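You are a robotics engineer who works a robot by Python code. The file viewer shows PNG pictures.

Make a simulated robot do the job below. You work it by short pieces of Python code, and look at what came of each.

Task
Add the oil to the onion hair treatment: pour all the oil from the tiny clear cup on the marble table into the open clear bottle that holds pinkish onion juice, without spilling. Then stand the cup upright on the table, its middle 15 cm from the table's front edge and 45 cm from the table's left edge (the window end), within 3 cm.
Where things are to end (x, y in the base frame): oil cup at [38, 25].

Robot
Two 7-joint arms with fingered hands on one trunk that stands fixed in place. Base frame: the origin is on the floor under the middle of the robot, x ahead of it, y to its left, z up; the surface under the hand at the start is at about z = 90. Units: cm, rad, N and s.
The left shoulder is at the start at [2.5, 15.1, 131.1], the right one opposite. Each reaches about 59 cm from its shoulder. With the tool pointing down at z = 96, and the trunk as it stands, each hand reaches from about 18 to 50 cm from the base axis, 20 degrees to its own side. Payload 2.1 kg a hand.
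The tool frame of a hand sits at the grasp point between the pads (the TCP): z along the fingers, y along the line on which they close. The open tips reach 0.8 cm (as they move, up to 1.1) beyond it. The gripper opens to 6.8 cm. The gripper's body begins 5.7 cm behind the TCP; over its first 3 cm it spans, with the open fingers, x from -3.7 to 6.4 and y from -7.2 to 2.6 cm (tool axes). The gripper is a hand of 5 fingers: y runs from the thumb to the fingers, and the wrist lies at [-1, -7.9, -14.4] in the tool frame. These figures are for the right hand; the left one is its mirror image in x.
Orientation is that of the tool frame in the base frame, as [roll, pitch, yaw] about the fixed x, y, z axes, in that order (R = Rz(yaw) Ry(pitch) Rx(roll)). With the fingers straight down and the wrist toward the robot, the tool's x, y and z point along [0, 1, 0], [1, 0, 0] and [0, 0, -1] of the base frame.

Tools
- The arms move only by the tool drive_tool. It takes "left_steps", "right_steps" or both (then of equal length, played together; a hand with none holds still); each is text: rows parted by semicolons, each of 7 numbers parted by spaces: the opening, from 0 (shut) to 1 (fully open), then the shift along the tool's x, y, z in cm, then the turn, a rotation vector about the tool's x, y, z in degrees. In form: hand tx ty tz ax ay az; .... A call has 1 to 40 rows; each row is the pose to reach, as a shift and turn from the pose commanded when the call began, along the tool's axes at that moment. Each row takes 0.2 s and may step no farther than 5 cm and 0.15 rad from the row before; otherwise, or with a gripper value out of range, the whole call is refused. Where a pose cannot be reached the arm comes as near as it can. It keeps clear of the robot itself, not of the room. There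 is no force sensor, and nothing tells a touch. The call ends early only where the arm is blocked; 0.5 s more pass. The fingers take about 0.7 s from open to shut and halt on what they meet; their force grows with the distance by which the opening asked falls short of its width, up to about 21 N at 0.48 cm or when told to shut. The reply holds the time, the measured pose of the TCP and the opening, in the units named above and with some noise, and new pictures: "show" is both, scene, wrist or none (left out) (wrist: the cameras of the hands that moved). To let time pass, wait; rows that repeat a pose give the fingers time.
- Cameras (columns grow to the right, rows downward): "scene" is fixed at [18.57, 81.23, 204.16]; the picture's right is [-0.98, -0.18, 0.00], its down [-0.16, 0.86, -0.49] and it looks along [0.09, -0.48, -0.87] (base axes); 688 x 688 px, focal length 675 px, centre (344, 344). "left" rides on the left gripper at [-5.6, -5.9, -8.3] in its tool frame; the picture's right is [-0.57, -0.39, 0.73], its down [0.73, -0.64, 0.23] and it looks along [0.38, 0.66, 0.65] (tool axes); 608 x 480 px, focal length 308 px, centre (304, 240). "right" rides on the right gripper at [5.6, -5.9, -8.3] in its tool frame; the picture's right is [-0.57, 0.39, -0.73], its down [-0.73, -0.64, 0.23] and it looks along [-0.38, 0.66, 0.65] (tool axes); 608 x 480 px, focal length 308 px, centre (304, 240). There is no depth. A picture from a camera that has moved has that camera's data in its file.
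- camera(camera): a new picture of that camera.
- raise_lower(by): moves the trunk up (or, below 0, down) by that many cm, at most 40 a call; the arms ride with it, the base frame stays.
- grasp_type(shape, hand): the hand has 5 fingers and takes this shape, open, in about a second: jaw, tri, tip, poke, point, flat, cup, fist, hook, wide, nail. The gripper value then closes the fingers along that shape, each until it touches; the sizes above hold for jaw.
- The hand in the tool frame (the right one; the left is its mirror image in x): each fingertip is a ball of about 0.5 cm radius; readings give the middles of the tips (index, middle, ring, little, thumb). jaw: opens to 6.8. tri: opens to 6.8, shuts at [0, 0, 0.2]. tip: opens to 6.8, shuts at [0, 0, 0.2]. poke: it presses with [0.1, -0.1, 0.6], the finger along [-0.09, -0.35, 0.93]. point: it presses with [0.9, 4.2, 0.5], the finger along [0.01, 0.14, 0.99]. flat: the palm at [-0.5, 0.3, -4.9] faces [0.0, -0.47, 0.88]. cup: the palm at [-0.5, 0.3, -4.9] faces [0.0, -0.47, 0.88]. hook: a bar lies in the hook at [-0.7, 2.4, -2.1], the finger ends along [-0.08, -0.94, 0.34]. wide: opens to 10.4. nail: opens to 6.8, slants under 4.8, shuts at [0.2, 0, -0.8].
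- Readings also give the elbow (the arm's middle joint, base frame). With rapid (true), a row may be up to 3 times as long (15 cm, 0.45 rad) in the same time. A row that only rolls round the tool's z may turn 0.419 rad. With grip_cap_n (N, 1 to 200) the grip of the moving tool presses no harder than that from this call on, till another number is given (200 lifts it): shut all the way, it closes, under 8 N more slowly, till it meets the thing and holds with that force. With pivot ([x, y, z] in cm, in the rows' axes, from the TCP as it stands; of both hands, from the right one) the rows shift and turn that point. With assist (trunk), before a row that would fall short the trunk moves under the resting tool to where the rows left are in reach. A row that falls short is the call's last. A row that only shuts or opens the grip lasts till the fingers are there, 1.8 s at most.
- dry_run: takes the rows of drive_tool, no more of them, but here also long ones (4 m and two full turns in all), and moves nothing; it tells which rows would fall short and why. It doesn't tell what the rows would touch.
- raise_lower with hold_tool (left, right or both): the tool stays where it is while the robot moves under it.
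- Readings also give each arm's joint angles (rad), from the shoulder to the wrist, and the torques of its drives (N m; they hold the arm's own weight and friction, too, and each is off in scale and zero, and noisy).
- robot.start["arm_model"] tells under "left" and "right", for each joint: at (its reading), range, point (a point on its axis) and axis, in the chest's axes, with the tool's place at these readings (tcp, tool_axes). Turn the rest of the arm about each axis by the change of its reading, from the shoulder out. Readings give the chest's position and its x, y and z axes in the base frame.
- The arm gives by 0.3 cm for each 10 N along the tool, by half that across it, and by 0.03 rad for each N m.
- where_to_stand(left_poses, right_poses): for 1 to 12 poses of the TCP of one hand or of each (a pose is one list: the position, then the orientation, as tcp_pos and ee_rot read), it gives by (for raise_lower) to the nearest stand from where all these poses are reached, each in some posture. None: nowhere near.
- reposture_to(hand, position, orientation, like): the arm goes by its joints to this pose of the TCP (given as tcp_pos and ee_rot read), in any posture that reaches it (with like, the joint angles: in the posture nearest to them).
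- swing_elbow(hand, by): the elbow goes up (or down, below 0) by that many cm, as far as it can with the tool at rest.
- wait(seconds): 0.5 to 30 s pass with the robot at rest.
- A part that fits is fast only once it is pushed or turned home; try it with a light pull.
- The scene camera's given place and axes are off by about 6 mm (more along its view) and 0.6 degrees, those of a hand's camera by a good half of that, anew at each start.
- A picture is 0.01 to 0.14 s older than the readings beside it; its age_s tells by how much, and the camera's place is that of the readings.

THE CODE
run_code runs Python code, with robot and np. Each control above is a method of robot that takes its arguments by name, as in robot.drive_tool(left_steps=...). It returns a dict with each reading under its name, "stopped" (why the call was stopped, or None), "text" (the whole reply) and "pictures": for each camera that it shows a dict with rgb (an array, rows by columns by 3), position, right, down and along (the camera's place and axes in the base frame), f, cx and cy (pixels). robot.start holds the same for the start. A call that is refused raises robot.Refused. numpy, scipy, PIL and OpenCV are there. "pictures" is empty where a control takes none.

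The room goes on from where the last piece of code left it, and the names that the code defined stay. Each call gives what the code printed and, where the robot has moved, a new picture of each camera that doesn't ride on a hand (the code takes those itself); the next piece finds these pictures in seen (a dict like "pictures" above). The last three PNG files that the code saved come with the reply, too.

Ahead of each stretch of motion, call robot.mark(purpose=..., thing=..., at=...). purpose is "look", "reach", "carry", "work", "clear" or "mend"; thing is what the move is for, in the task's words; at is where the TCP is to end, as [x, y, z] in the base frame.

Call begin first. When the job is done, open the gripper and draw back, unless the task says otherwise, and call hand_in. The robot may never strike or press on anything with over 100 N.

Request:
begin()

```text
The code runs in /workdir/runs/start0.
t: 0.0
left_tcp_pos: [26.93, 29.2, 127.78]
left_ee_rot: [-3.139, 0.0, 1.571]
left_width: 6.78
left_shape: jaw
left_fingertips: [[-0.4, 3.79, 0.23], [0.69, 3.94, 0.28], [1.81, 3.96, 0.0], [2.79, 3.71, -1.22], [-0.02, -3.95, 0.13]]
left_joint angles: [0.176, 1.391, 0.562, 2.145, 1.47, -1.707, 0.476]
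left_joint torques: [3.03, 3.37, 2.15, 0.04, -0.12, 0.06, -0.02]
left_elbow: [4.99, 36.79, 128.86]
right_tcp_pos: [38.78, 2.47, 131.3]
right_ee_rot: [-3.138, 0.003, 1.571]
right_width: 6.76
right_shape: jaw
right_fingertips: [[0.47, 3.84, 0.26], [-0.66, 3.9, 0.29], [-1.74, 3.86, 0.06], [-2.81, 3.69, -1.18], [-0.01, -3.86, 0.01]]
right_joint angles: [1.878, 0.164, -1.281, 1.4, -1.965, 1.719, -1.988]
right_joint torques: [6.0, -0.15, 2.36, -0.05, -0.2, -0.06, -0.12]
right_elbow: [23.24, -16.46, 138.09]
trunk travel left (down, up): [-55.0, 35.4]
chest position: [0.83, 0.26, 131.11]
chest axes: [[0.9997, -0.0003, -0.0255], [0.0002, 1.0, -0.0019], [0.0255, 0.0019, 0.9997]]
at 0 s; pictures: scene
```

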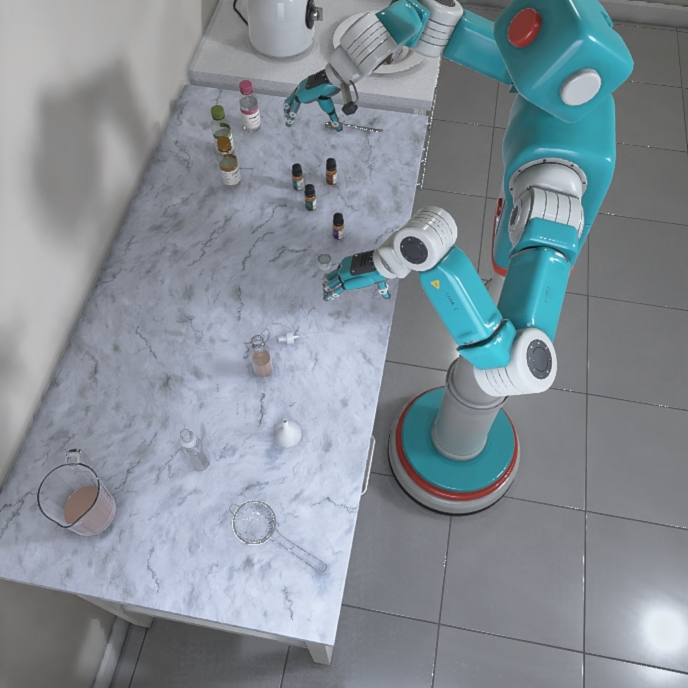

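```python
import numpy as np, cv2, json
from PIL import Image
print(robot.start.keys())
print(robot.start['text'])
print(json.dumps(robot.start['arm_model'],default=lambda o:o.tolist()))
P={}
for c in ['scene','left','right']:
    r=robot.camera(camera=c)
    P[c]=r['pictures'][c]
    print(c,{k:v for k,v in P[c].items() if k!='rgb'})
Image.fromarray(P['left']['rgb']).resize((1216,960),Image.LANCZOS).save('l.png')
Image.fromarray(P['right']['rgb']).resize((1216,960),Image.LANCZOS).save('r.png')
Image.fromarray(P['scene']['rgb'][200:420,210:430]).resize((1100,1100),Image.BICUBIC).save('s.png')
```

```text
dict_keys(['stopped', 'text', 't', 'left_tcp_pos', 'left_ee_rot', 'left_width', 'left_shape', 'left_fingertips', 'left_joint angles', 'left_joint torques', 'left_elbow', 'right_tcp_pos', 'right_ee_rot', 'right_width', 'right_shape', 'right_fingertips', 'right_joint angles', 'right_joint torques', 'right_elbow', 'trunk travel left (down, up)', 'chest position', 'chest axes', 'pictures', 'arm_model'])
t: 0.0
left_tcp_pos: [26.93, 29.2, 127.78]
left_ee_rot: [-3.139, 0.0, 1.571]
left_width: 6.78
left_shape: jaw
left_fingertips: [[-0.4, 3.79, 0.23], [0.69, 3.94, 0.28], [1.81, 3.96, 0.0], [2.79, 3.71, -1.22], [-0.02, -3.95, 0.13]]
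left_joint angles: [0.176, 1.391, 0.562, 2.145, 1.47, -1.707, 0.476]
left_joint torques: [3.03, 3.37, 2.15, 0.04, -0.12, 0.06, -0.02]
left_elbow: [4.99, 36.79, 128.86]
right_tcp_pos: [38.78, 2.47, 131.3]
right_ee_rot: [-3.138, 0.003, 1.571]
right_width: 6.76
right_shape: jaw
right_fingertips: [[0.47, 3.84, 0.26], [-0.66, 3.9, 0.29], [-1.74, 3.86, 0.06], [-2.81, 3.69, -1.18], [-0.01, -3.86, 0.01]]
right_joint angles: [1.878, 0.164, -1.281, 1.4, -1.965, 1.719, -1.988]
right_joint torques: [6.0, -0.15, 2.36, -0.05, -0.2, -0.06, -0.12]
right_elbow: [23.24, -16.46, 138.09]
trunk travel left (down, up): [-55.0, 35.4]
chest position: [0.83, 0.26, 131.11]
chest axes: [[0.9997, -0.0003, -0.0255], [0.0002, 1.0, -0.0019], [0.0255, 0.0019, 0.9997]]
{"left": {"at": [0.1761, 1.39173, 0.56182, 2.14571, 1.46992, -1.70728, 0.47665], "range": [[-1.15192, 2.96706], [-0.40143, 2.56563], [-2.56563, 2.56563], [0.03491, 2.51327], [-2.86234, 2.86234], [-2.00713, 2.00713], [-3.00197, 3.00197]], "point": [[1.54, 8.91, 0.04], [1.54, 14.83, 0.05], [1.75, 21.28, -1.09], [4.11, 36.57, -2.05], [9.09, 35.84, 2.72], [17.35, 29.58, 11.69], [20.79, 29.6, 7.39]], "axis": [[0.0, -1.0, -0.0019], [0.9839, -0.0003, 0.1787], [-0.0318, -0.9843, 0.1734], [0.6729, -0.1493, -0.7245], [-0.603, 0.4566, -0.6541], [-0.3586, -0.8876, -0.289], [-0.6239, -0.0024, 0.7815]], "slides": [false, false, false, false, false, false, false], "tcp": [25.68, 28.64, -2.47], "tool_axes": [[0.0001, 1.0, 0.0031], [0.9996, -0.0002, 0.028], [0.028, 0.0031, -0.9996]]}, "right": {"at": [1.87815, 0.16441, -1.28142, 1.40063, -1.96611, 1.7195, -1.98723], "range": [[-1.15192, 2.96706], [-0.40143, 2.56563], [-2.56563, 2.56563], [0.03491, 2.51327], [-2.86234, 2.86234], [-2.00713, 2.00713], [-3.00197, 3.00197]], "point": [[1.54, -9.42, 0.0], [1.55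, -15.34, -0.01], [7.7, -16.41, 1.96], [22.22, -16.53, 7.38], [25.96, -11.52, 10.37], [28.98, 0.87, 15.41], [32.41, 0.88, 11.12]], "axis": [[0.0, -1.0, -0.0019], [0.3058, 0.0019, -0.9521], [0.9393, -0.1641, 0.3013], [-0.3375, -0.2832, 0.8977], [0.2202, 0.9035, 0.3678], [-0.7147, 0.406, -0.5695], [0.6239, 0.0021, -0.7815]], "slides": [false, false, false, false, false, false, false], "tcp": [37.3, 1.9, 1.26], "tool_axes": [[0.0, 1.0, 0.0027], [0.9996, -0.0001, 0.028], [0.028, 0.0027, -0.9996]]}}
scene {'position': array([ 18.57,  81.23, 204.16]), 'right': array([-0.9833, -0.1821,  0.    ]), 'down': array([-0.1588,  0.8571, -0.49  ]), 'along': array([ 0.0892, -0.4818, -0.8717]), 'f': 674.7, 'cx': 344.0, 'cy': 344.0, 'age_s': 0.125}
left {'position': array([ 21.11,  23.59, 135.99]), 'right': array([-0.3866, -0.5674, -0.7271]), 'down': array([-0.6416,  0.7317, -0.2299]), 'along': array([ 0.6625,  0.3776, -0.6469]), 'f': 308.3, 'cx': 304.0, 'cy': 240.0, 'age_s': 0.13}
right {'position': array([ 32.94,   7.99, 139.46]), 'right': array([ 0.3899, -0.5652,  0.7271]), 'down': array([-0.6401, -0.7338, -0.2272]), 'along': array([ 0.662 , -0.3768, -0.6479]), 'f': 308.3, 'cx': 304.0, 'cy': 240.0, 'age_s': 0.134}
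at 0 s; pictures: l.png, r.png, s.png
```

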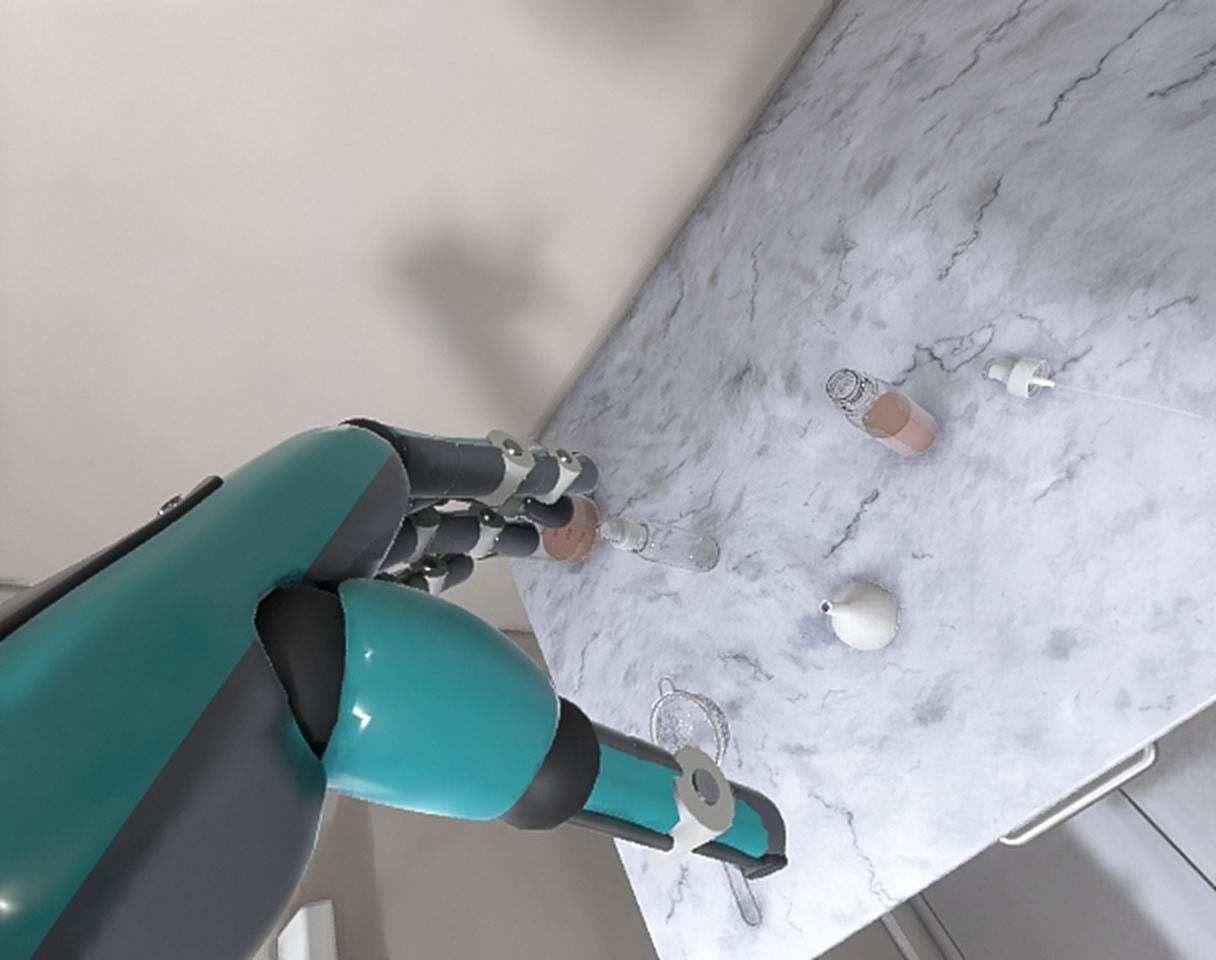

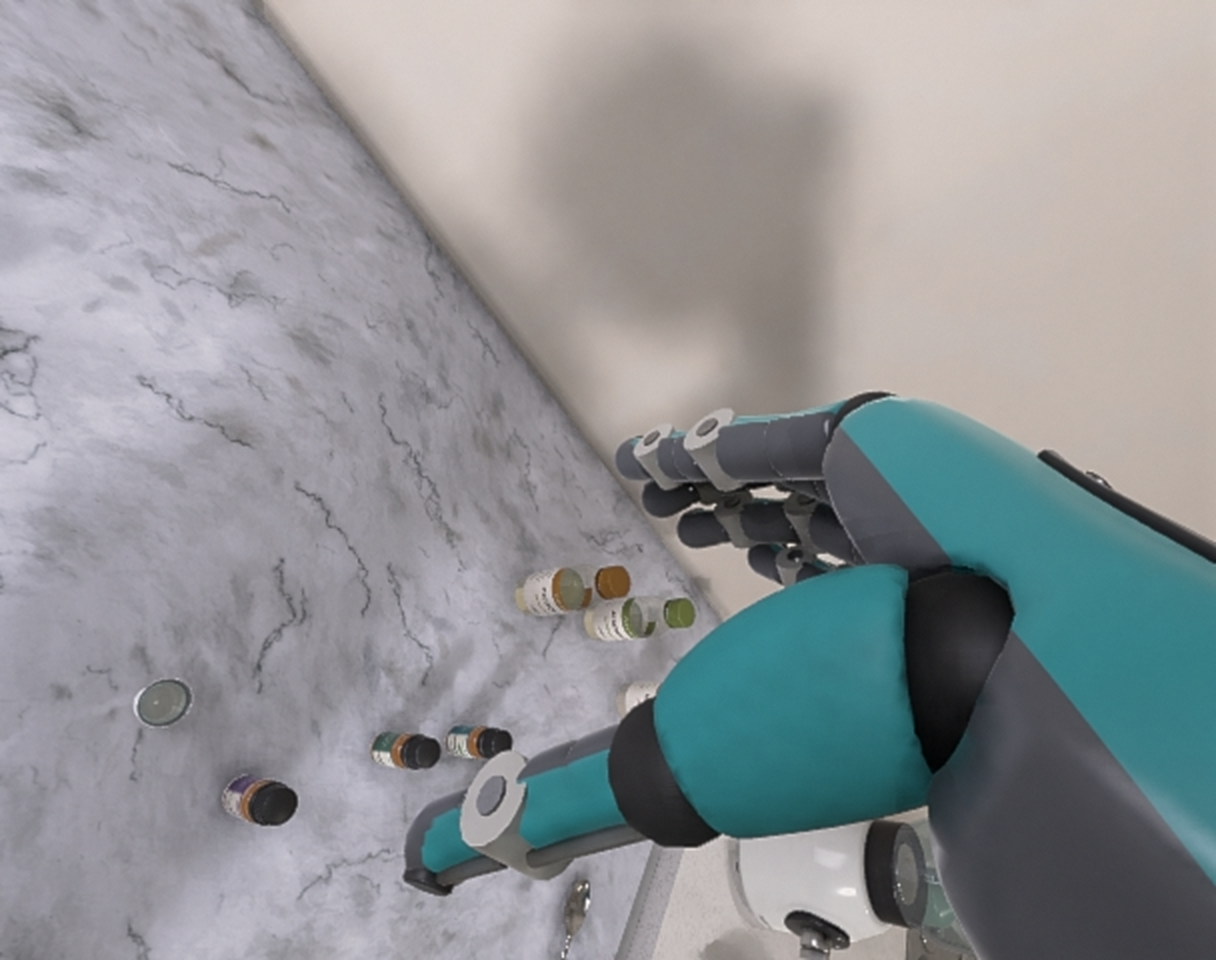

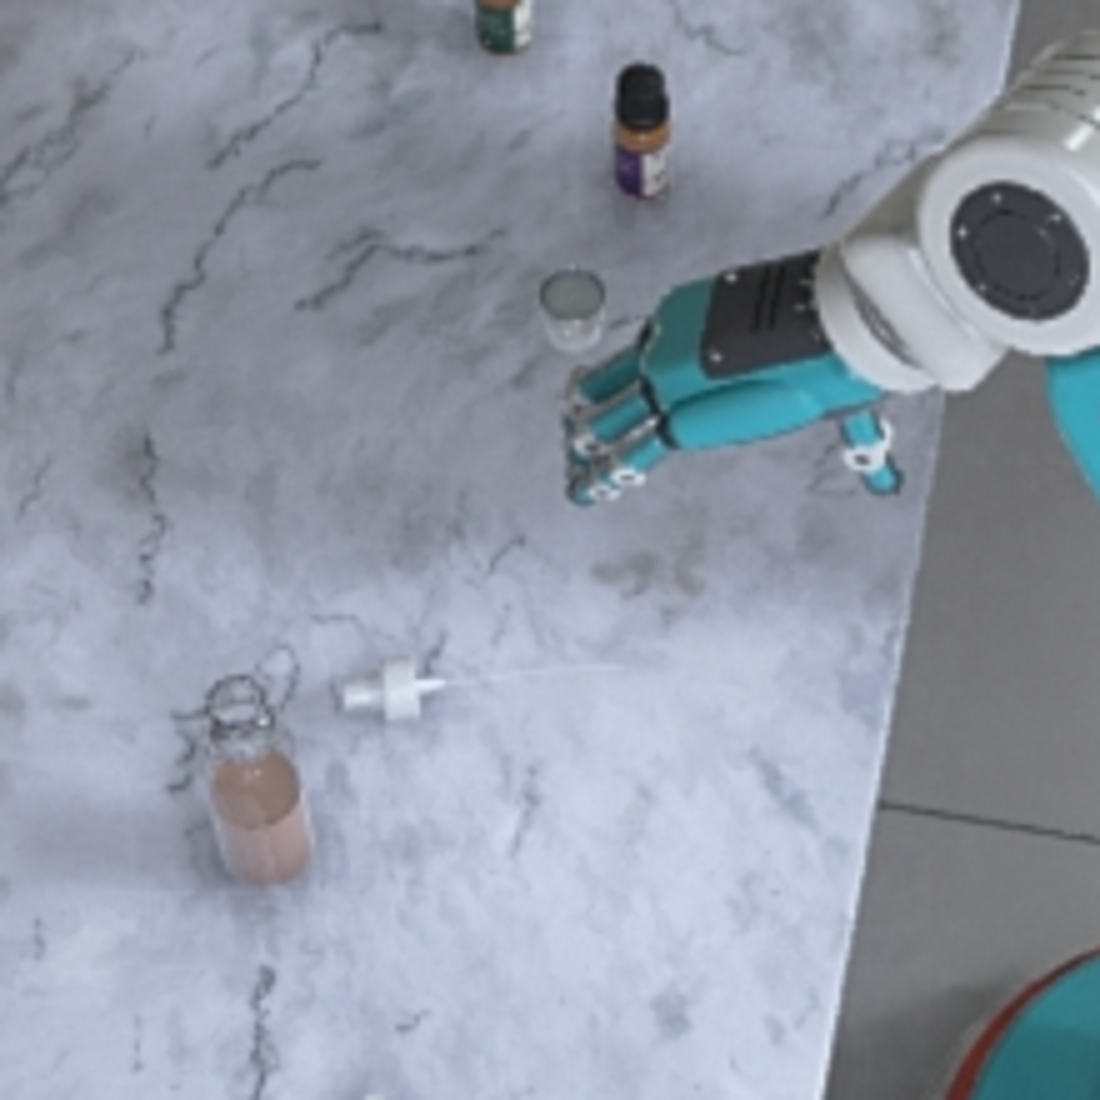

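```python
def avg(c,n=6):
    ims=[];ps=[]
    for i in range(n):
        p=robot.camera(camera=c)['pictures'][c]; ims.append(p['rgb'].astype(float)); ps.append(p)
    q=dict(ps[0]); q['rgb']=np.mean(ims,0)
    for k in ['position','right','down','along']: q[k]=np.mean([p[k] for p in ps],0)
    return q
def ray(p,u,v):
    d=p['along']+p['right']*(u-p['cx'])/p['f']+p['down']*(v-p['cy'])/p['f']
    return np.array(p['position'],float),d/np.linalg.norm(d)
def onz(p,u,v,z):
    o,d=ray(p,u,v); return o+d*(z-o[2])/d[2]
def proj(p,X):
    d=np.asarray(X,float)-p['position']; z=d@p['along']
    return np.stack([p['cx']+p['f']*(d@p['right'])/z,p['cy']+p['f']*(d@p['down'])/z],-1)
def tri(obs):
    A=np.zeros((3,3));b=np.zeros(3)
    for p,u,v in obs:
        o,d=ray(p,u,v);M=np.eye(3)-np.outer(d,d);A+=M;b+=M@o
    X=np.linalg.solve(A,b)
    return X,[np.round(proj(p,X)-[u,v],1) for p,u,v in obs]
def crop(p,cu,cv,h,s,name=None,pts=None,gain=1):
    x0,y0=int(cu-h),int(cv-h)
    a=np.array(p['rgb'],float)
    M=np.array([[s,0,-x0*s+(s-1)/2],[0,s,-y0*s+(s-1)/2]])
    im=cv2.warpAffine(a,M,(2*h*s,2*h*s),flags=cv2.INTER_CUBIC)
    if gain!=1: im=(im-im.mean())*gain+128
    im=np.clip(im,0,255).astype(np.uint8).copy()
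    st=10 if h<60 else 20
    for u in range((x0//st+1)*st,x0+2*h,st):
        cv2.line(im,((u-x0)*s,0),((u-x0)*s,8),(255,255,0),1); cv2.putText(im,str(u),((u-x0)*s-12,20),0,0.4,(255,255,0),1)
    for v in range((y0//st+1)*st,y0+2*h,st):
        cv2.line(im,(0,(v-y0)*s),(8,(v-y0)*s),(255,255,0),1); cv2.putText(im,str(v),(10,(v-y0)*s+4),0,0.4,(255,255,0),1)
    if pts is not None:
        for q in np.reshape(pts,(-1,2)):
            cv2.circle(im,(int(round((q[0]-x0)*s)),int(round((q[1]-y0)*s))),1,(255,0,0),-1)
    if name: Image.fromarray(im).save(name)
    return im
P0={c:avg(c) for c in ['scene','left','right']}
a=np.hstack([crop(P0['scene'],324,262,20,15),crop(P0['right'],82,352,20,15)])
Image.fromarray(a).save('cup.png')
a=np.hstack([crop(P0['scene'],262,356,35,10),crop(P0['left'],440,206,35,10)])
Image.fromarray(a).save('bot.png')
```

```text
at 0 s; pictures: cup.png, bot.png
```

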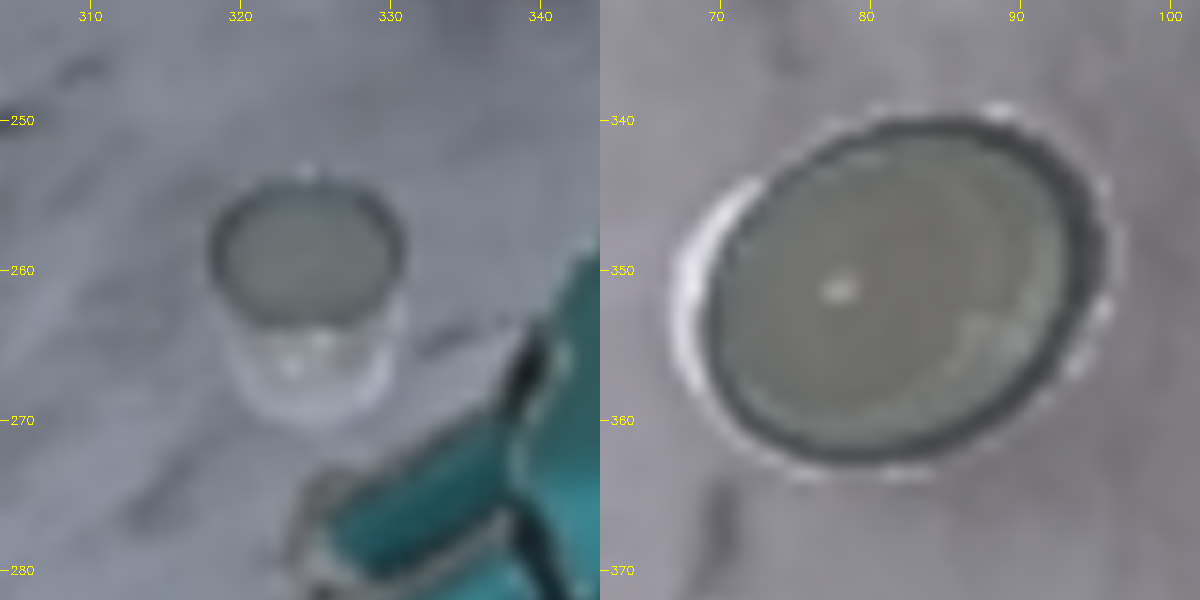

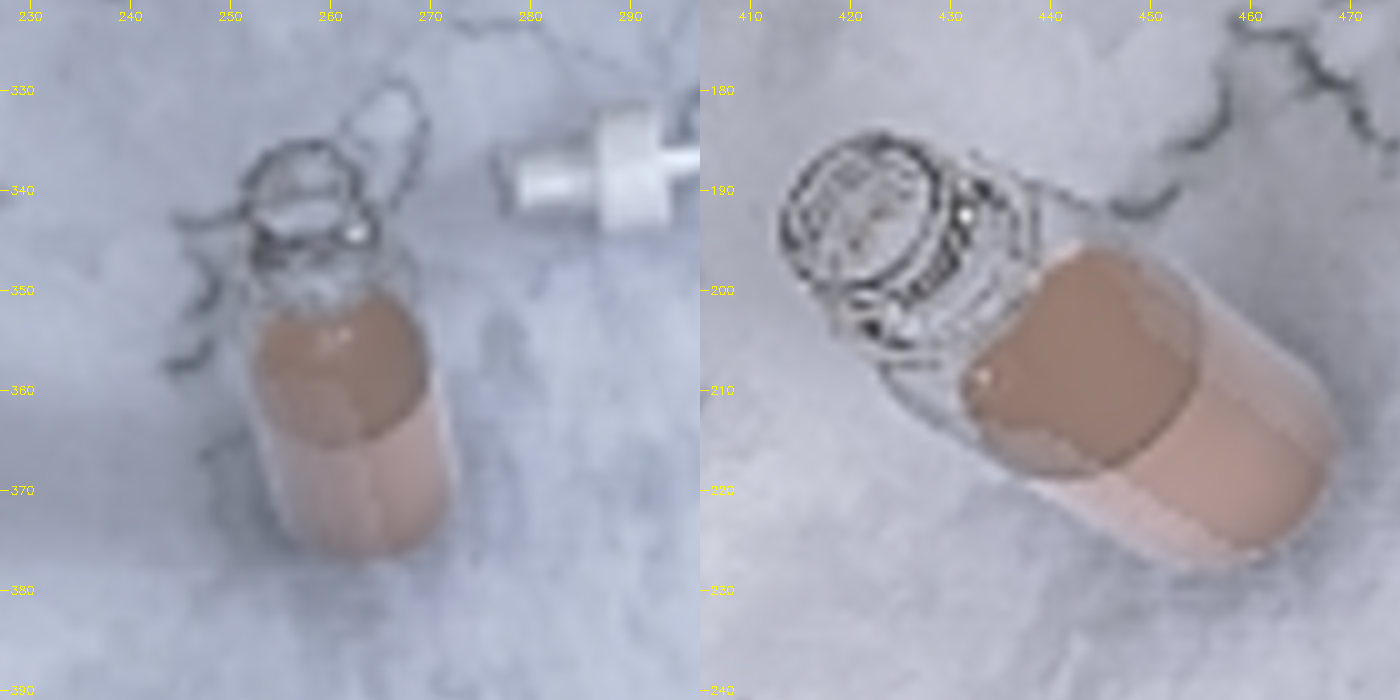

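```python
S,L,R_=P0['scene'],P0['left'],P0['right']
print('cup rim',tri([(S,324.4,258.9),(R_,82.2,351.3)]))
print('mouth',tri([(S,257.2,339.9),(L,421.1,192.3)]))
print('juice',tri([(S,261.1,357.7),(L,443.2,207.0)]))
print('funnel tip',tri([(S,285.5,421),(L,413,303.5)]))
# feature matches on table
def ortho(p,z,x0=15,x1=95,y0=-50,y1=80,s=8):
    ys=np.arange(y1,y0,-1/s); xs=np.arange(x1,x0,-1/s)
    Y,X=np.meshgrid(ys,xs)
    uv=proj(p,np.stack([X,Y,np.full_like(X,z)],-1))-0.5
    front=((np.stack([X,Y,np.full_like(X,z)],-1)-p['position'])@p['along'])>0
    uv[~front]=-100
    return cv2.remap(p['rgb'].astype(np.float32),uv[...,0].astype(np.float32),uv[...,1].astype(np.float32),cv2.INTER_CUBIC).clip(0,255).astype(np.uint8)
o=[ortho(p,90) for p in (S,L,R_)]
Image.fromarray(o[0]).save('os.png');Image.fromarray(o[1]).save('ol.png');Image.fromarray(o[2]).save('or.png')
for uv in [(334,645),(0,577),(386,350),(428,115),(188,85)]: print(uv,onz(S,*uv,90))
```

```text
cup rim (array([38.47815948, -1.37587583, 89.71042381]), [array([-2. , -0.3]), array([-2.8,  3.1])])
mouth (array([ 44.73283945,  25.79265453, 101.07881188]), [array([-1.9, -2.5]), array([1.3, 4.1])])
juice (array([44.84646555, 25.7650515 , 94.39190336]), [array([-2.2, -2.5]), array([1.5, 4.1])])
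funnel tip (array([37.44744374, 37.75657131, 95.18621213]), [array([-2.6, -1.6]), array([1.9, 3.6])])
(334, 645) [22.01787023 71.10209381 90.        ]
(0, 577) [77.32183643 71.0342384  90.        ]
(386, 350) [22.03334294 17.96219071 90.        ]
(428, 115) [ 21.91647317 -47.49408477  90.        ]
(188, 85) [ 81.61366872 -47.14369577  90.        ]
at 0 s; pictures: os.png, ol.png, or.png
```

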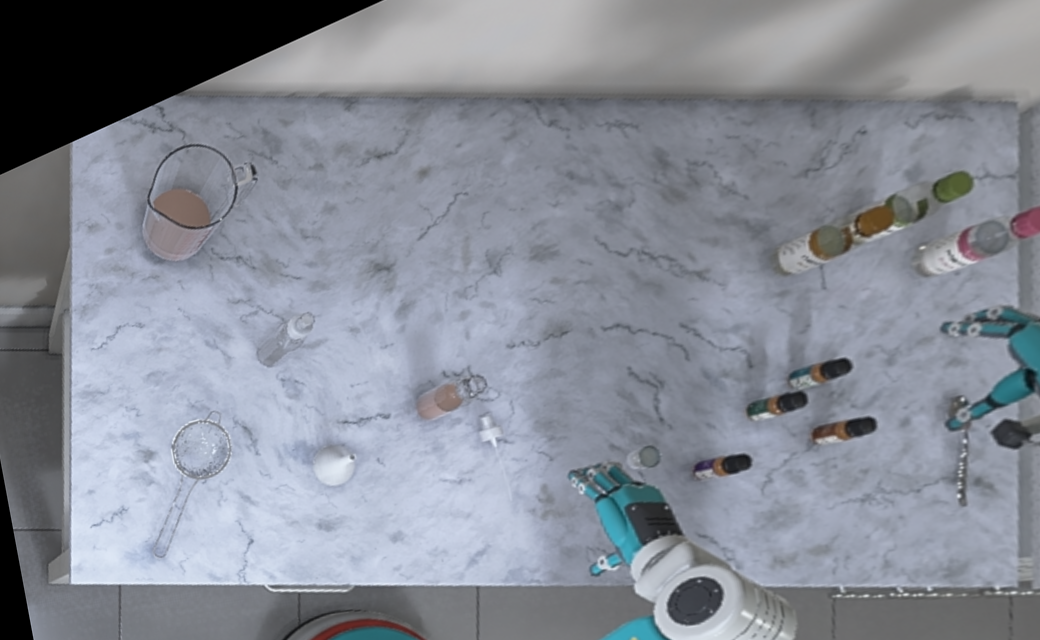

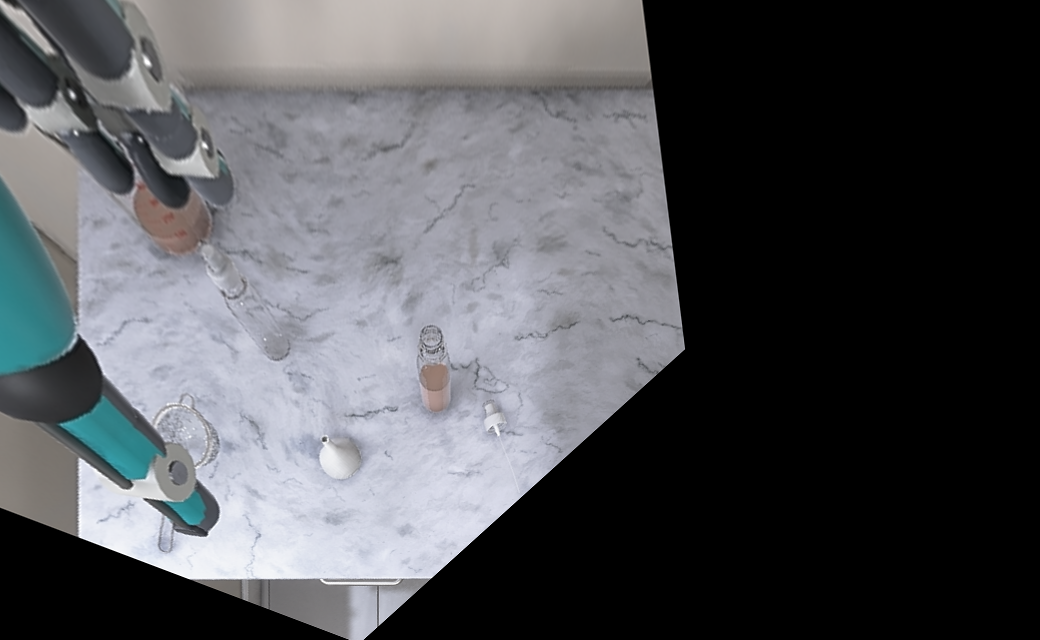

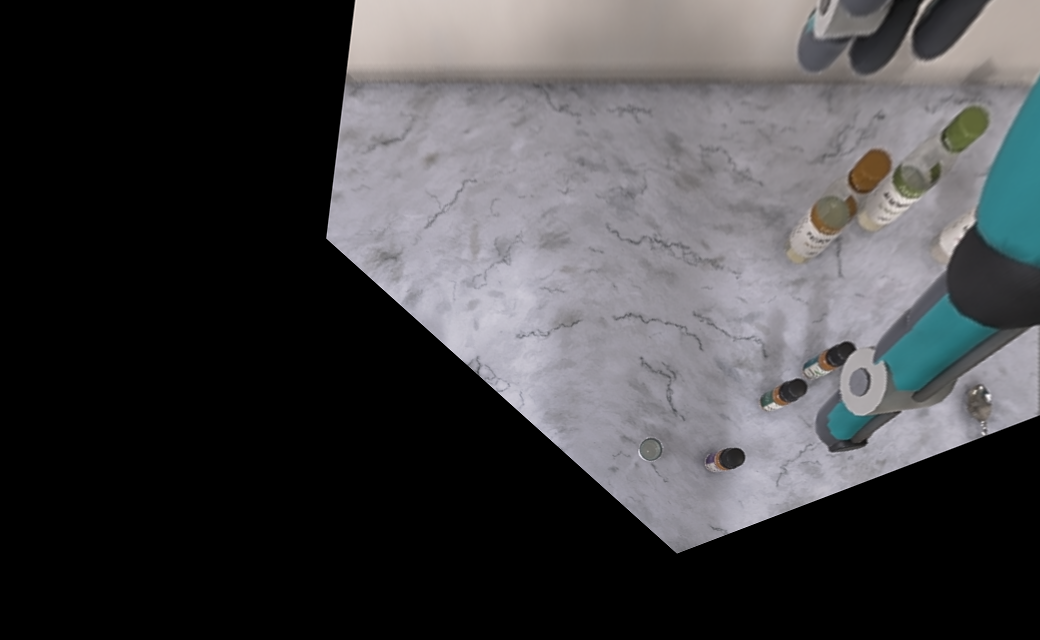

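```python
from scipy.spatial.transform import Rotation as Rot
from scipy.optimize import least_squares
def g(im):
    a=cv2.cvtColor(im,cv2.COLOR_RGB2GRAY).astype(np.float32)
    return cv2.GaussianBlur(a,(0,0),1.0)-cv2.GaussianBlur(a,(0,0),6)
def match(pa,pb,z=90,h=24,sr=22,thr=0.75,step=24,x0=15,x1=95,y0=-50,y1=80,s=8):
    A=g(ortho(pa,z,x0,x1,y0,y1,s));B=g(ortho(pb,z,x0,x1,y0,y1,s));out=[]
    for r in range(h+sr,A.shape[0]-h-sr,step):
        for c in range(h+sr,A.shape[1]-h-sr,step):
            Xa=np.array([x1-r/s,y1-c/s,z])
            if not(26<Xa[0]<79 and -44<Xa[1]<67): continue
            T=A[r-h:r+h+1,c-h:c+h+1]
            if T.std()<1: continue
            m=cv2.matchTemplate(B[r-h-sr:r+h+sr+1,c-h-sr:c+h+sr+1],T,cv2.TM_CCOEFF_NORMED)
            i,j=np.unravel_index(m.argmax(),m.shape)
            if m[i,j]<thr or i in(0,2*sr) or j in (0,2*sr): continue
            di=0.5*(m[i-1,j]-m[i+1,j])/(m[i-1,j]-2*m[i,j]+m[i+1,j]); dj=0.5*(m[i,j-1]-m[i,j+1])/(m[i,j-1]-2*m[i,j]+m[i,j+1])
            Xb=np.array([x1-(r+i-sr+di)/s,y1-(c+j-sr+dj)/s,z])
            out.append((proj(pa,Xa),proj(pb,Xb)))
    return out
M={('scene','left'):match(S,L),('scene','right'):match(S,R_),('left','right'):match(L,R_)}
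print({k:len(v) for k,v in M.items()})
def corr(p,e):
    # e: shift (cam axes, cm), rotation (cam axes, rad)
    C=np.array([p['right'],p['down'],p['along']]).T
    U,_,Vt=np.linalg.svd(C);C=U@Vt
    q=dict(p);q['position']=p['position']+C@e[:3]
    C2=C@Rot.from_rotvec(e[3:6]).as_matrix()
    q['right'],q['down'],q['along']=C2.T
    return q
names=['scene','left','right']
def res(x):
    Q={n:corr(P0[n],x[6*i:6*i+6]) for i,n in enumerate(names)};z=x[18];r=[]
    for (a,b),ms in M.items():
        for ua,ub in ms:
            r+=list((proj(Q[a],onz(Q[b],*ub,z))-ua)/0.3)
    r+=list(x[0:3]/[.4,.4,.7])+list(x[3:6]/0.007)
    for i in (1,2): r+=list(x[6*i:6*i+3]/[.22,.22,.35])+list(x[6*i+3:6*i+6]/0.004)
    r.append((z-90)/1)
    return np.array(r)
x=np.zeros(19);x[18]=90
sol=least_squares(res,x,loss='soft_l1');x=sol.x
print(np.round(x[:18].reshape(3,6),4),x[18],np.median(abs(sol.fun)))
cov=np.linalg.inv(sol.jac.T@sol.jac);print(np.sqrt(np.diag(cov)).round(3))
E={n:x[6*i:6*i+6] for i,n in enumerate(names)};ZT=x[18]
Sc,Lc,Rc=[corr(P0[n],E[n]) for n in names]
print('cup rim',tri([(Sc,324.4,258.9),(Rc,82.2,351.3)]))
print('mouth',tri([(Sc,257.2,339.9),(Lc,421.1,192.3)]))
print('juice',tri([(Sc,261.1,357.7),(Lc,443.2,207.0)]))
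print('funnel tip',tri([(Sc,285.5,421),(Lc,413,303.5)]))
for uv in [(334,645),(0,577),(386,350),(428,115),(188,85)]: print(uv,onz(Sc,*uv,ZT))
```

```text
{('scene', 'left'): 224, ('scene', 'right'): 192, ('left', 'right'): 96}
[[-9.840e-02 -1.917e-01 -2.691e-01  8.800e-03 -3.400e-03 -2.700e-03]
 [ 1.090e-02 -1.890e-02 -4.280e-01  3.400e-03 -4.000e-04  2.000e-04]
 [-1.498e-01 -5.820e-02  1.745e-01 -2.000e-03 -6.000e-04 -5.200e-03]] 90.08973019473603 0.19024449543877608
[0.266 0.244 0.645 0.001 0.002 0.003 0.168 0.173 0.247 0.002 0.001 0.002
 0.201 0.178 0.257 0.002 0.001 0.002 0.42 ]
cup rim (array([38.48974437, -0.84825725, 92.72848688]), [array([0.1, 0. ]), array([ 0.1, -0.1])])
mouth (array([ 45.04062475,  25.22610635, 101.50791027]), [array([0. , 0.1]), array([-0. , -0.1])])
juice (array([45.09898349, 25.2002678 , 94.96875762]), [array([-0.1, -0.1]), array([0.1, 0.2])])
funnel tip (array([37.56341465, 37.18221983, 96.08703438]), [array([-0.1, -0.1]), array([0.1, 0.2])])
(334, 645) [22.54518463 70.11995746 90.08973019]
(0, 577) [78.10188827 70.26110214 90.08973019]
(386, 350) [22.79115896 16.57301157 90.08973019]
(428, 115) [ 22.9592564  -49.95984771  90.08973019]
(188, 85) [ 83.45721168 -49.57468822  90.08973019]
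at 0 s; pictures: none, as the robot has not moved
```

```python
def circ(c,r,n=40,ax=(0,0,1)):
    ax=np.array(ax,float);ax/=np.linalg.norm(ax)
    u=np.cross(ax,[1,0,0.01]);u/=np.linalg.norm(u);v=np.cross(ax,u)
    t=np.linspace(0,2*np.pi,n,endpoint=False)
    return np.array(c)+r*(np.outer(np.cos(t),u)+np.outer(np.sin(t),v))
cup=np.array([38.49,-0.85,92.73]);mouth=np.array([45.05,25.22,101.5])
pc=np.vstack([circ(cup,1.5),circ([*cup[:2],90.1],1.2)])
pb=np.vstack([circ(mouth,1.05),circ([*mouth[:2],90.1],1.85)])
Image.fromarray(np.hstack([crop(Sc,324,262,20,15,pts=proj(Sc,pc),gain=2),crop(Rc,82,352,20,15,pts=proj(Rc,pc),gain=2)])).save('cup.png')
Image.fromarray(np.hstack([crop(Sc,262,356,35,10,pts=proj(Sc,pb)),crop(Lc,440,206,35,10,pts=proj(Lc,pb))])).save('bot.png')
for n,uv in dict(purple=((338,236),None),pumpA=((279,339),None),tubeend=((335,333),None),funnel=((288.5,435),None)).items(): print(n,onz(Sc,*uv[0],90.3))
print(tri([(Sc,338.3,216),(Rc,137,401)]))
AM=robot.start['arm_model']
def fk(h,q,all=False):
    m=AM[h];R=np.eye(3);t=np.zeros(3);pts=[]
    for i in range(7):
        a=np.array(m['axis'][i]);a=a/np.linalg.norm(a);p=np.array(m['point'][i])
        pts.append(R@p+t)
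        Ri=Rot.from_rotvec(a*(q[i]-m['at'][i])).as_matrix()
        t=R@(p-Ri@p)+t;R=R@Ri
    T=np.array(m['tool_axes']).T
    if all: return R@np.array(m['tcp'])+t,R@T,np.array(pts)
    return R@np.array(m['tcp'])+t,R@T
st=robot.start
CP=np.array(st['chest position']);CA=np.array(st['chest axes']).T
for h in ('left','right'):
    p,R=fk(h,st[h+'_joint angles']);print(CP+CA@p,st[h+'_tcp_pos'],(CA@R).round(3))
```

```text
purple [37.290269   -9.16262231 90.3       ]
pumpA [43.77376406 18.13181172 90.3       ]
tubeend [33.25171783 14.75659195 90.3       ]
funnel [37.38707859 37.4148968  90.3       ]
(array([37.04440366, -8.34792132, 97.77943499]), [array([-0.2, -0. ]), array([-0.2,  0.4])])
[ 26.45287403  28.89257481 127.92613779] [26.93, 29.2, 127.78] [[ 0.001  1.     0.003]
 [ 1.    -0.001  0.   ]
 [ 0.     0.003 -1.   ]]
[ 38.13911346   2.1746084  131.411619  ] [38.78, 2.47, 131.3] [[-0.001  1.     0.001]
 [ 1.     0.001  0.001]
 [ 0.001  0.001 -1.   ]]
at 0 s; pictures: cup.png, bot.png
```

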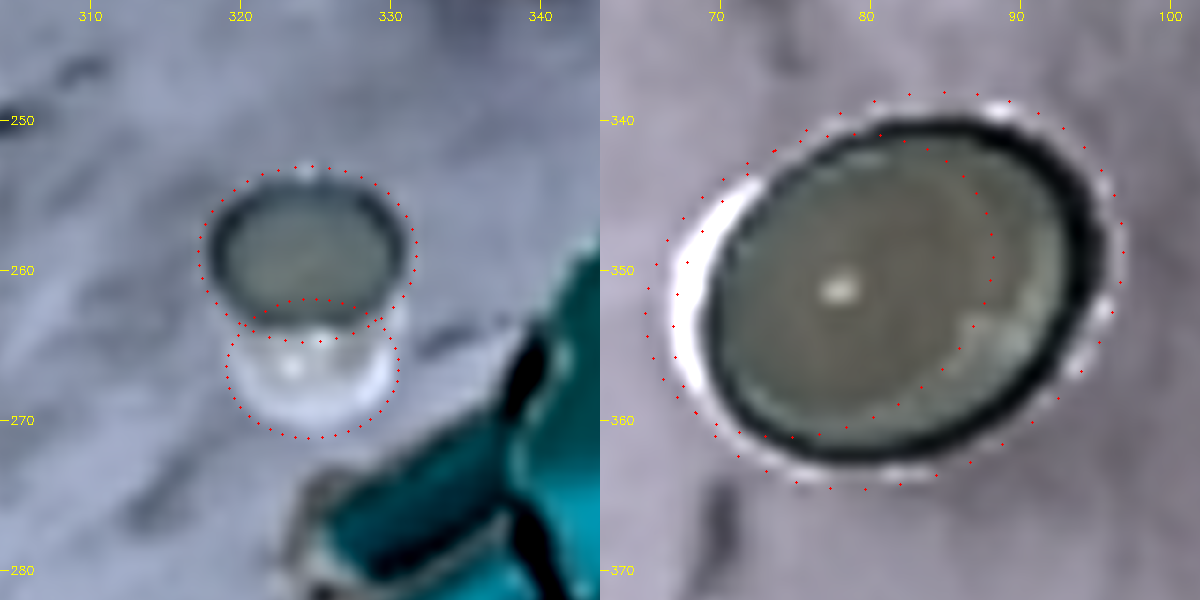

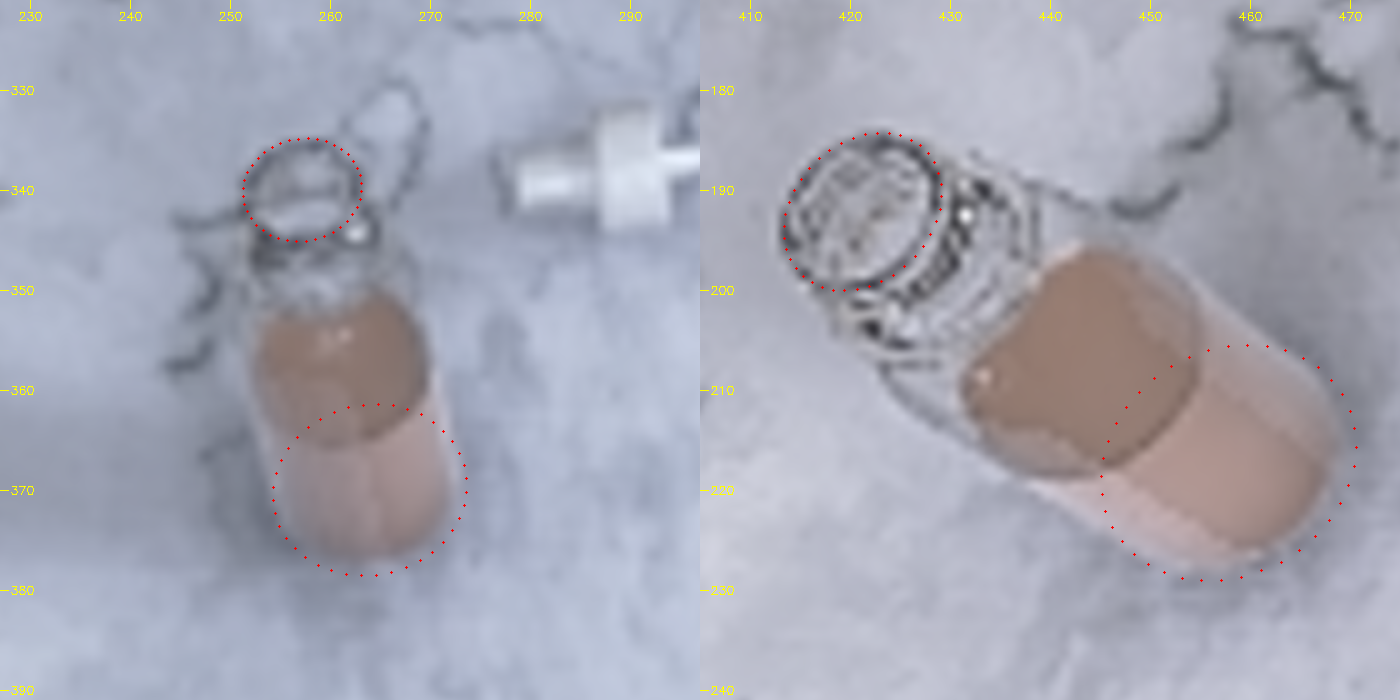

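```python
def Rgrasp(psi,th):
    psi,th=np.radians([psi,th])
    z=np.array([np.cos(psi)*np.cos(th),np.sin(psi)*np.cos(th),-np.sin(th)]);y=np.array([-np.sin(psi),np.cos(psi),0])
    return np.array([np.cross(y,z),y,z]).T
def Rtilt(az,phi):
    a=np.radians(az);return Rot.from_rotvec(np.radians(phi)*np.array([-np.sin(a),np.cos(a),0])).as_matrix()
def rod(a,t):
    K=np.array([[0,-a[2],a[1]],[a[2],0,-a[0]],[-a[1],a[0],0]]);return np.eye(3)+np.sin(t)*K+(1-np.cos(t))*K@K
MM={h:dict(ax=np.array(AM[h]['axis'])/np.linalg.norm(AM[h]['axis'],axis=1)[:,None],p=np.array(AM[h]['point']),at=np.array(AM[h]['at']),tcp=np.array(AM[h]['tcp']),T=Rot.from_matrix(np.array(AM[h]['tool_axes']).T).as_matrix(),rg=np.array(AM[h]['range'])) for h in AM}
def fkj(h,q,dz=0):
    m=MM[h];R=CA.copy();t=CP+[0.5,0.3,dz-0.1];pts=[];axs=[]
    for i in range(7):
        a=m['ax'][i];p=m['p'][i];pts.append(R@p+t);axs.append(R@a)
        Ri=rod(a,q[i]-m['at'][i]);t=R@(p-Ri@p)+t;R=R@Ri
    P=R@m['tcp']+t;pts=np.array(pts);axs=np.array(axs)
    J=np.vstack([np.cross(axs,P-pts).T/15,axs.T])
    return P,R@m['T'],J,pts
def ik(h,P,R,q0,dz=0,n=40,k=0.15):
    rg=MM[h]['rg'];mid=rg.mean(1);hw=(rg[:,1]-rg[:,0])/2;q=np.array(q0,float)
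    for it in range(n):
        p,r,J,pts=fkj(h,q,dz)
        e=np.r_[(P-p)/15,Rot.from_matrix(R@r.T).as_rotvec()]
        Ji=J.T@np.linalg.inv(J@J.T+1e-3*np.eye(6))
        u=(q-mid)/hw
        dq=Ji@e+((np.eye(7)-np.linalg.pinv(J)@J)@(-k*u**3*2) if it<n-6 else 0)
        dq*=min(1,0.3/max(abs(dq).max(),1e-9))
        q=np.clip(q+dq,rg[:,0],rg[:,1])
    p,r,J,pts=fkj(h,q,dz)
    err=np.linalg.norm(P-p)+15*Rot.from_matrix(R@r.T).magnitude()
    return q,err,np.minimum(q-rg[:,0],rg[:,1]-q).min(),pts
qL=np.array(st['left_joint angles'])
import time;t0=time.time()
qg=np.array([0.6,0.5,-0.3,1.3,0.3,-0.3,0.3])
for dz in (-8,-14,-20):
  for psi in (-80,-60,-40):
    q=qL.copy();R0=Rot.from_euler('xyz',st['left_ee_rot']);p0=np.array(st['left_tcp_pos'])+[0,0,dz]
    R1=Rot.from_matrix(Rgrasp(psi,48));p1=np.array([38.5,-.85,91.6]);mm=9
    for s in np.linspace(0,1,10):
        R=(Rot.from_rotvec((R1*R0.inv()).as_rotvec()*s)*R0).as_matrix()
        q,err,mg,pts=ik('left',p0+(p1-p0)*s,R,q,dz,n=15);mm=min(mm,mg)
    print(dz,psi,q.round(2),round(err,2),round(mm,2),pts[3].round(0),pts[5].round(0))
print(time.time()-t0)
```

```text
-8 -80 [-1.15  2.57  0.71  1.89 -0.18 -0.89  3.  ] 30.9 0.0 [ 21.  26. 129.] [ 31.  13. 116.]
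-8 -60 [-1.15  2.57  0.81  2.03  0.09 -1.38  3.  ] 35.09 0.0 [ 21.  26. 129.] [ 28.  10. 117.]
-8 -40 [-1.15  2.57  1.    2.1   0.39 -1.82  3.  ] 39.88 0.0 [ 21.  26. 129.] [ 27.   8. 121.]
-14 -80 [-1.15  2.57  0.75  1.9  -0.04 -0.75  3.  ] 20.41 0.0 [ 21.  26. 123.] [ 31.  12. 111.]
-14 -60 [-1.15  2.57  0.85  2.03  0.22 -1.23  3.  ] 24.78 0.0 [ 21.  26. 123.] [ 28.  10. 112.]
-14 -40 [-1.15  2.57  1.03  2.08  0.48 -1.68  3.  ] 30.32 0.0 [ 21.  25. 123.] [ 27.   8. 115.]
-20 -80 [-1.15  2.57  0.82  1.94  0.21 -0.66  2.89] 10.73 0.0 [ 21.  26. 117.] [ 30.  11. 106.]
-20 -60 [-1.15  2.57  0.9   2.05  0.39 -1.13  3.  ] 15.55 0.0 [ 21.  26. 117.] [ 28.   9. 107.]
-20 -40 [-1.15  2.57  1.09  2.08  0.61 -1.58  3.  ] 22.0 0.0 [ 21.  25. 117.] [ 27.   7. 110.]
1.5531563758850098
at 0 s; pictures: none, as the robot has not moved
```

```python
rng=np.random.default_rng(0)
def sols(h,P,R,dz,N=25):
    rg=MM[h]['rg'];out=[]
    for i in range(N):
        q,err,mg,pts=ik(h,P,R,rng.uniform(rg[:,0],rg[:,1])*0.8,dz,n=60)
        if err<0.2 and not any(abs(q-o[0]).max()<0.4 for o in out): out.append((q,mg,pts))
    return sorted(out,key=lambda o:-o[1])
for dz in (-14,):
  for psi in (-80,-60,-40):
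    print(dz,psi)
    for q,mg,pts in sols('left',np.array([38.5,-.85,91.6]),Rgrasp(psi,48),dz): print('  ',q.round(2),round(mg,2),pts[3].round(0),pts[5].round(0))
print(fkj('left',qL)[3].round(1))
def eul(R): return Rot.from_matrix(R).as_euler('xyz')
print(robot.where_to_stand(left_poses=[[38.5,-.85,91.6,*eul(Rgrasp(-60,48))],[45,26,103,*eul(Rtilt(-90,115)@Rgrasp(-60,48))]])['text'])
```

```text
-14 -80
   [ 0.6   0.45 -0.95  1.73  0.33 -0.85  1.48] 0.78 [ 15.  23. 101.] [ 29.   8. 102.]
   [ 0.68  0.5  -1.06  1.73 -2.82  0.82 -1.54] 0.04 [ 16.  24. 102.] [ 29.   8. 102.]
-14 -60
   [ 0.34  0.15 -0.68  1.79 -0.16 -1.12  1.56] 0.55 [11. 17. 97.] [ 26.   4. 102.]
   [ 1.74  0.1  -2.52  1.79  0.26 -1.   -2.92] 0.04 [ 25.  16. 118.] [ 26.   4. 102.]
-14 -40
   [ 0.29 -0.06 -0.68  1.7  -0.56 -1.3   1.81] 0.34 [10. 12. 97.] [ 25.  -0. 102.]
   [ 0.24 -0.13 -0.61  1.71  2.53  1.25 -1.41] 0.28 [10. 11. 96.] [ 25.  -0. 102.]
   [ 1.46  0.16 -2.13  1.71 -2.73  1.42 -0.02] 0.13 [ 24.  17. 113.] [ 25.  -0. 102.]
   [ 1.63  0.02 -2.36  1.71  0.56 -1.3  -2.94] 0.06 [ 25.  14. 116.] [ 25.  -0. 102.]
[[  2.9   9.5 131. ]
 [  2.9  15.4 131. ]
 [  3.1  21.8 129.8]
 [  5.4  37.1 128.8]
 [ 10.5  36.4 133.4]
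 [ 19.   30.2 142.2]
 [ 22.3  30.2 137.8]]
by: -20.0
at 0 s; pictures: scene
```

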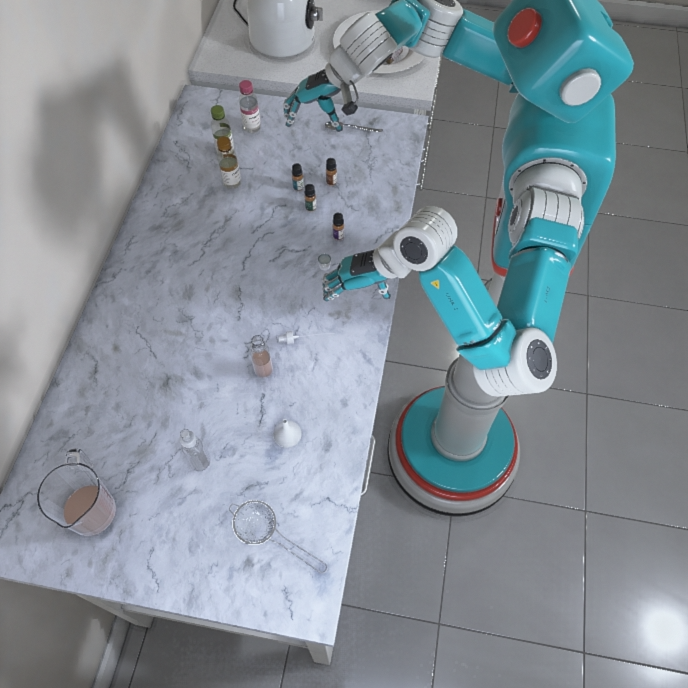

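```python
t0=time.time()
def pourpose(psi,th,de,phi,lipw,hl=1.0,r=1.35):
    R0=Rgrasp(psi,th);az=psi-de;d=np.array([np.cos(np.radians(az)),np.sin(np.radians(az)),0])
    Rt=Rtilt(az,phi);return lipw-Rt@(d*r+[0,0,hl]),Rt@R0
qg=np.array([0.6,0.45,-0.95,1.73,0.33,-0.85,1.48])
for dz in (-12,-18):
 for de in (0,20,40):
  for psi in (-90,-70,-50,-30,-10):
    q=qg.copy();ms=[];es=[];zs=[]
    for phi in range(0,121,15):
        P,R=pourpose(psi,48,de,phi,mouth+[0,0,0.7+max(0,45-phi)*0.05])
        q,err,mg,pts=ik('left',P,R,q,dz,n=40 if phi==0 else 20);ms.append(mg);es.append(err);zs.append(pts[5][2])
    print(dz,de,psi,'mg',round(min(ms),2),'err',round(max(es),1),q.round(2),'el',pts[3].round(0),'wr',pts[5].round(0))
print(time.time()-t0)
```

```text
-12 0 -90 mg 0.38 err 0.0 [ 0.93  0.43 -0.96  1.33 -0.49 -1.6   0.03] el [ 20.  23. 107.] wr [ 37.  12. 108.]
-12 0 -70 mg 0.25 err 0.0 [ 1.18  0.15 -1.13  0.67 -0.36 -1.7   0.25] el [ 23.  16. 111.] wr [ 42.  10. 108.]
-12 0 -50 mg 0.18 err 4.3 [ 1.32  0.03 -1.36  0.33 -0.04 -1.83  0.4 ] el [ 24.  14. 114.] wr [ 44.  10. 109.]
-12 0 -30 mg 0.0 err 9.4 [ 1.37  0.08 -1.4   0.33  0.11 -2.01  0.52] el [ 24.  15. 115.] wr [ 44.  12. 111.]
-12 0 -10 mg 0.0 err 15.0 [ 1.22 -0.11  0.08  0.47 -1.15 -2.01  0.48] el [ 24.  13. 113.] wr [ 44.  11. 113.]
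-12 20 -90 mg 0.67 err 0.0 [ 0.52  0.69 -0.68  1.73 -0.71 -1.    0.23] el [ 13.  28. 104.] wr [ 31.  18. 105.]
-12 20 -70 mg 0.55 err 0.0 [ 0.62  0.41 -0.66  1.49 -0.89 -1.29  0.16] el [ 16.  23. 103.] wr [ 34.  13. 105.]
-12 20 -50 mg 0.3 err 0.0 [ 0.82  0.17 -0.63  1.04 -1.06 -1.51  0.26] el [ 20.  18. 105.] wr [ 39.  10. 105.]
-12 20 -30 mg 0.2 err 2.0 [ 1.14 -0.04 -0.73  0.33 -0.94 -1.68  0.53] el [ 23.  13. 111.] wr [ 42.   9. 105.]
-12 20 -10 mg 0.1 err 7.7 [ 1.15 -0.1  -0.34  0.33 -1.22 -1.9   0.53] el [ 23.  12. 112.] wr [ 43.   9. 107.]
-12 40 -90 mg 0.62 err 0.0 [ 0.19  0.45 -0.01  1.58 -0.32  0.15 -0.23] el [  9.  25. 100.] wr [ 29.  26. 101.]
-12 40 -70 mg 0.73 err 0.0 [ 0.36  0.66 -0.54  1.63 -1.24 -0.72  0.82] el [ 11.  28. 103.] wr [ 30.  20. 101.]
-12 40 -50 mg 0.73 err 0.0 [ 0.47  0.44 -0.58  1.49 -1.25 -1.05  0.59] el [ 14.  23. 102.] wr [ 32.  15. 101.]
-12 40 -30 mg 0.51 err 0.0 [ 0.66  0.21 -0.58  1.13 -1.37 -1.34  0.56] el [ 17.  19. 103.] wr [ 36.  12. 101.]
-12 40 -10 mg 0.38 err 1.1 [ 0.98  0.01 -0.69  0.5  -1.27 -1.62  0.73] el [ 22.  14. 108.] wr [ 41.  10. 102.]
-18 0 -90 mg 0.26 err 0.0 [ 1.17  0.53 -1.13  1.45 -0.25 -1.74 -0.  ] el [ 22.  24. 106.] wr [ 37.  12. 108.]
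-18 0 -70 mg 0.16 err 0.0 [ 1.33  0.26 -1.25  0.88 -0.19 -1.84  0.15] el [ 24.  19. 108.] wr [ 42.  10. 108.]
-18 0 -50 mg 0.07 err 3.5 [ 1.45  0.11 -1.44  0.49  0.04 -1.93  0.28] el [ 25.  15. 110.] wr [ 44.  10. 108.]
-18 0 -30 mg 0.0 err 8.5 [ 1.52  0.08 -1.56  0.33  0.24 -2.01  0.41] el [ 25.  15. 111.] wr [ 45.  12. 110.]
-18 0 -10 mg 0.0 err 14.4 [ 1.37 -0.14  0.17  0.41 -1.3  -2.01  0.38] el [ 25.  13. 111.] wr [ 45.  11. 112.]
-18 20 -90 mg 0.62 err 0.0 [ 0.73  0.82 -0.79  1.87 -0.46 -1.15  0.13] el [ 15.  30. 102.] wr [ 31.  18. 105.]
-18 20 -70 mg 0.43 err 0.0 [ 0.79  0.52 -0.75  1.65 -0.68 -1.44  0.03] el [ 18.  25. 100.] wr [ 34.  13. 105.]
-18 20 -50 mg 0.17 err 0.0 [ 0.94  0.27 -0.74  1.23 -0.88 -1.64  0.08] el [ 21.  20. 102.] wr [ 39.  10. 105.]
-18 20 -30 mg 0.02 err 0.6 [ 1.39 -0.13 -1.04  0.05 -0.6  -1.6   0.52] el [ 24.  10. 110.] wr [ 44.   9. 105.]
-18 20 -10 mg 0.18 err 5.8 [ 1.32 -0.12 -0.29  0.22 -1.33 -1.83  0.42] el [ 24.  12. 109.] wr [ 44.   9. 106.]
-18 40 -90 mg 0.67 err 0.0 [ 0.26  0.67 -0.12  1.78 -0.5  -0.11  0.15] el [ 9. 29. 97.] wr [ 29.  26. 101.]
-18 40 -70 mg 0.61 err 0.0 [ 0.48  0.8  -0.59  1.83 -0.88 -0.82  0.56] el [12. 30. 99.] wr [ 30.  20. 101.]
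-18 40 -50 mg 0.56 err 0.0 [ 0.55  0.49 -0.54  1.69 -1.04 -1.08  0.31] el [15. 24. 97.] wr [ 32.  15. 101.]
-18 40 -30 mg 0.27 err 0.0 [ 0.69  0.22 -0.49  1.37 -1.3  -1.3   0.29] el [18. 19. 97.] wr [ 36.  12. 101.]
-18 40 -10 mg 0.27 err 0.0 [ 0.99  0.04 -0.55  0.75 -1.38 -1.59  0.47] el [ 22.  15. 102.] wr [ 42.   9. 101.]
8.067873477935791
at 0 s; pictures: none, as the robot has not moved
```

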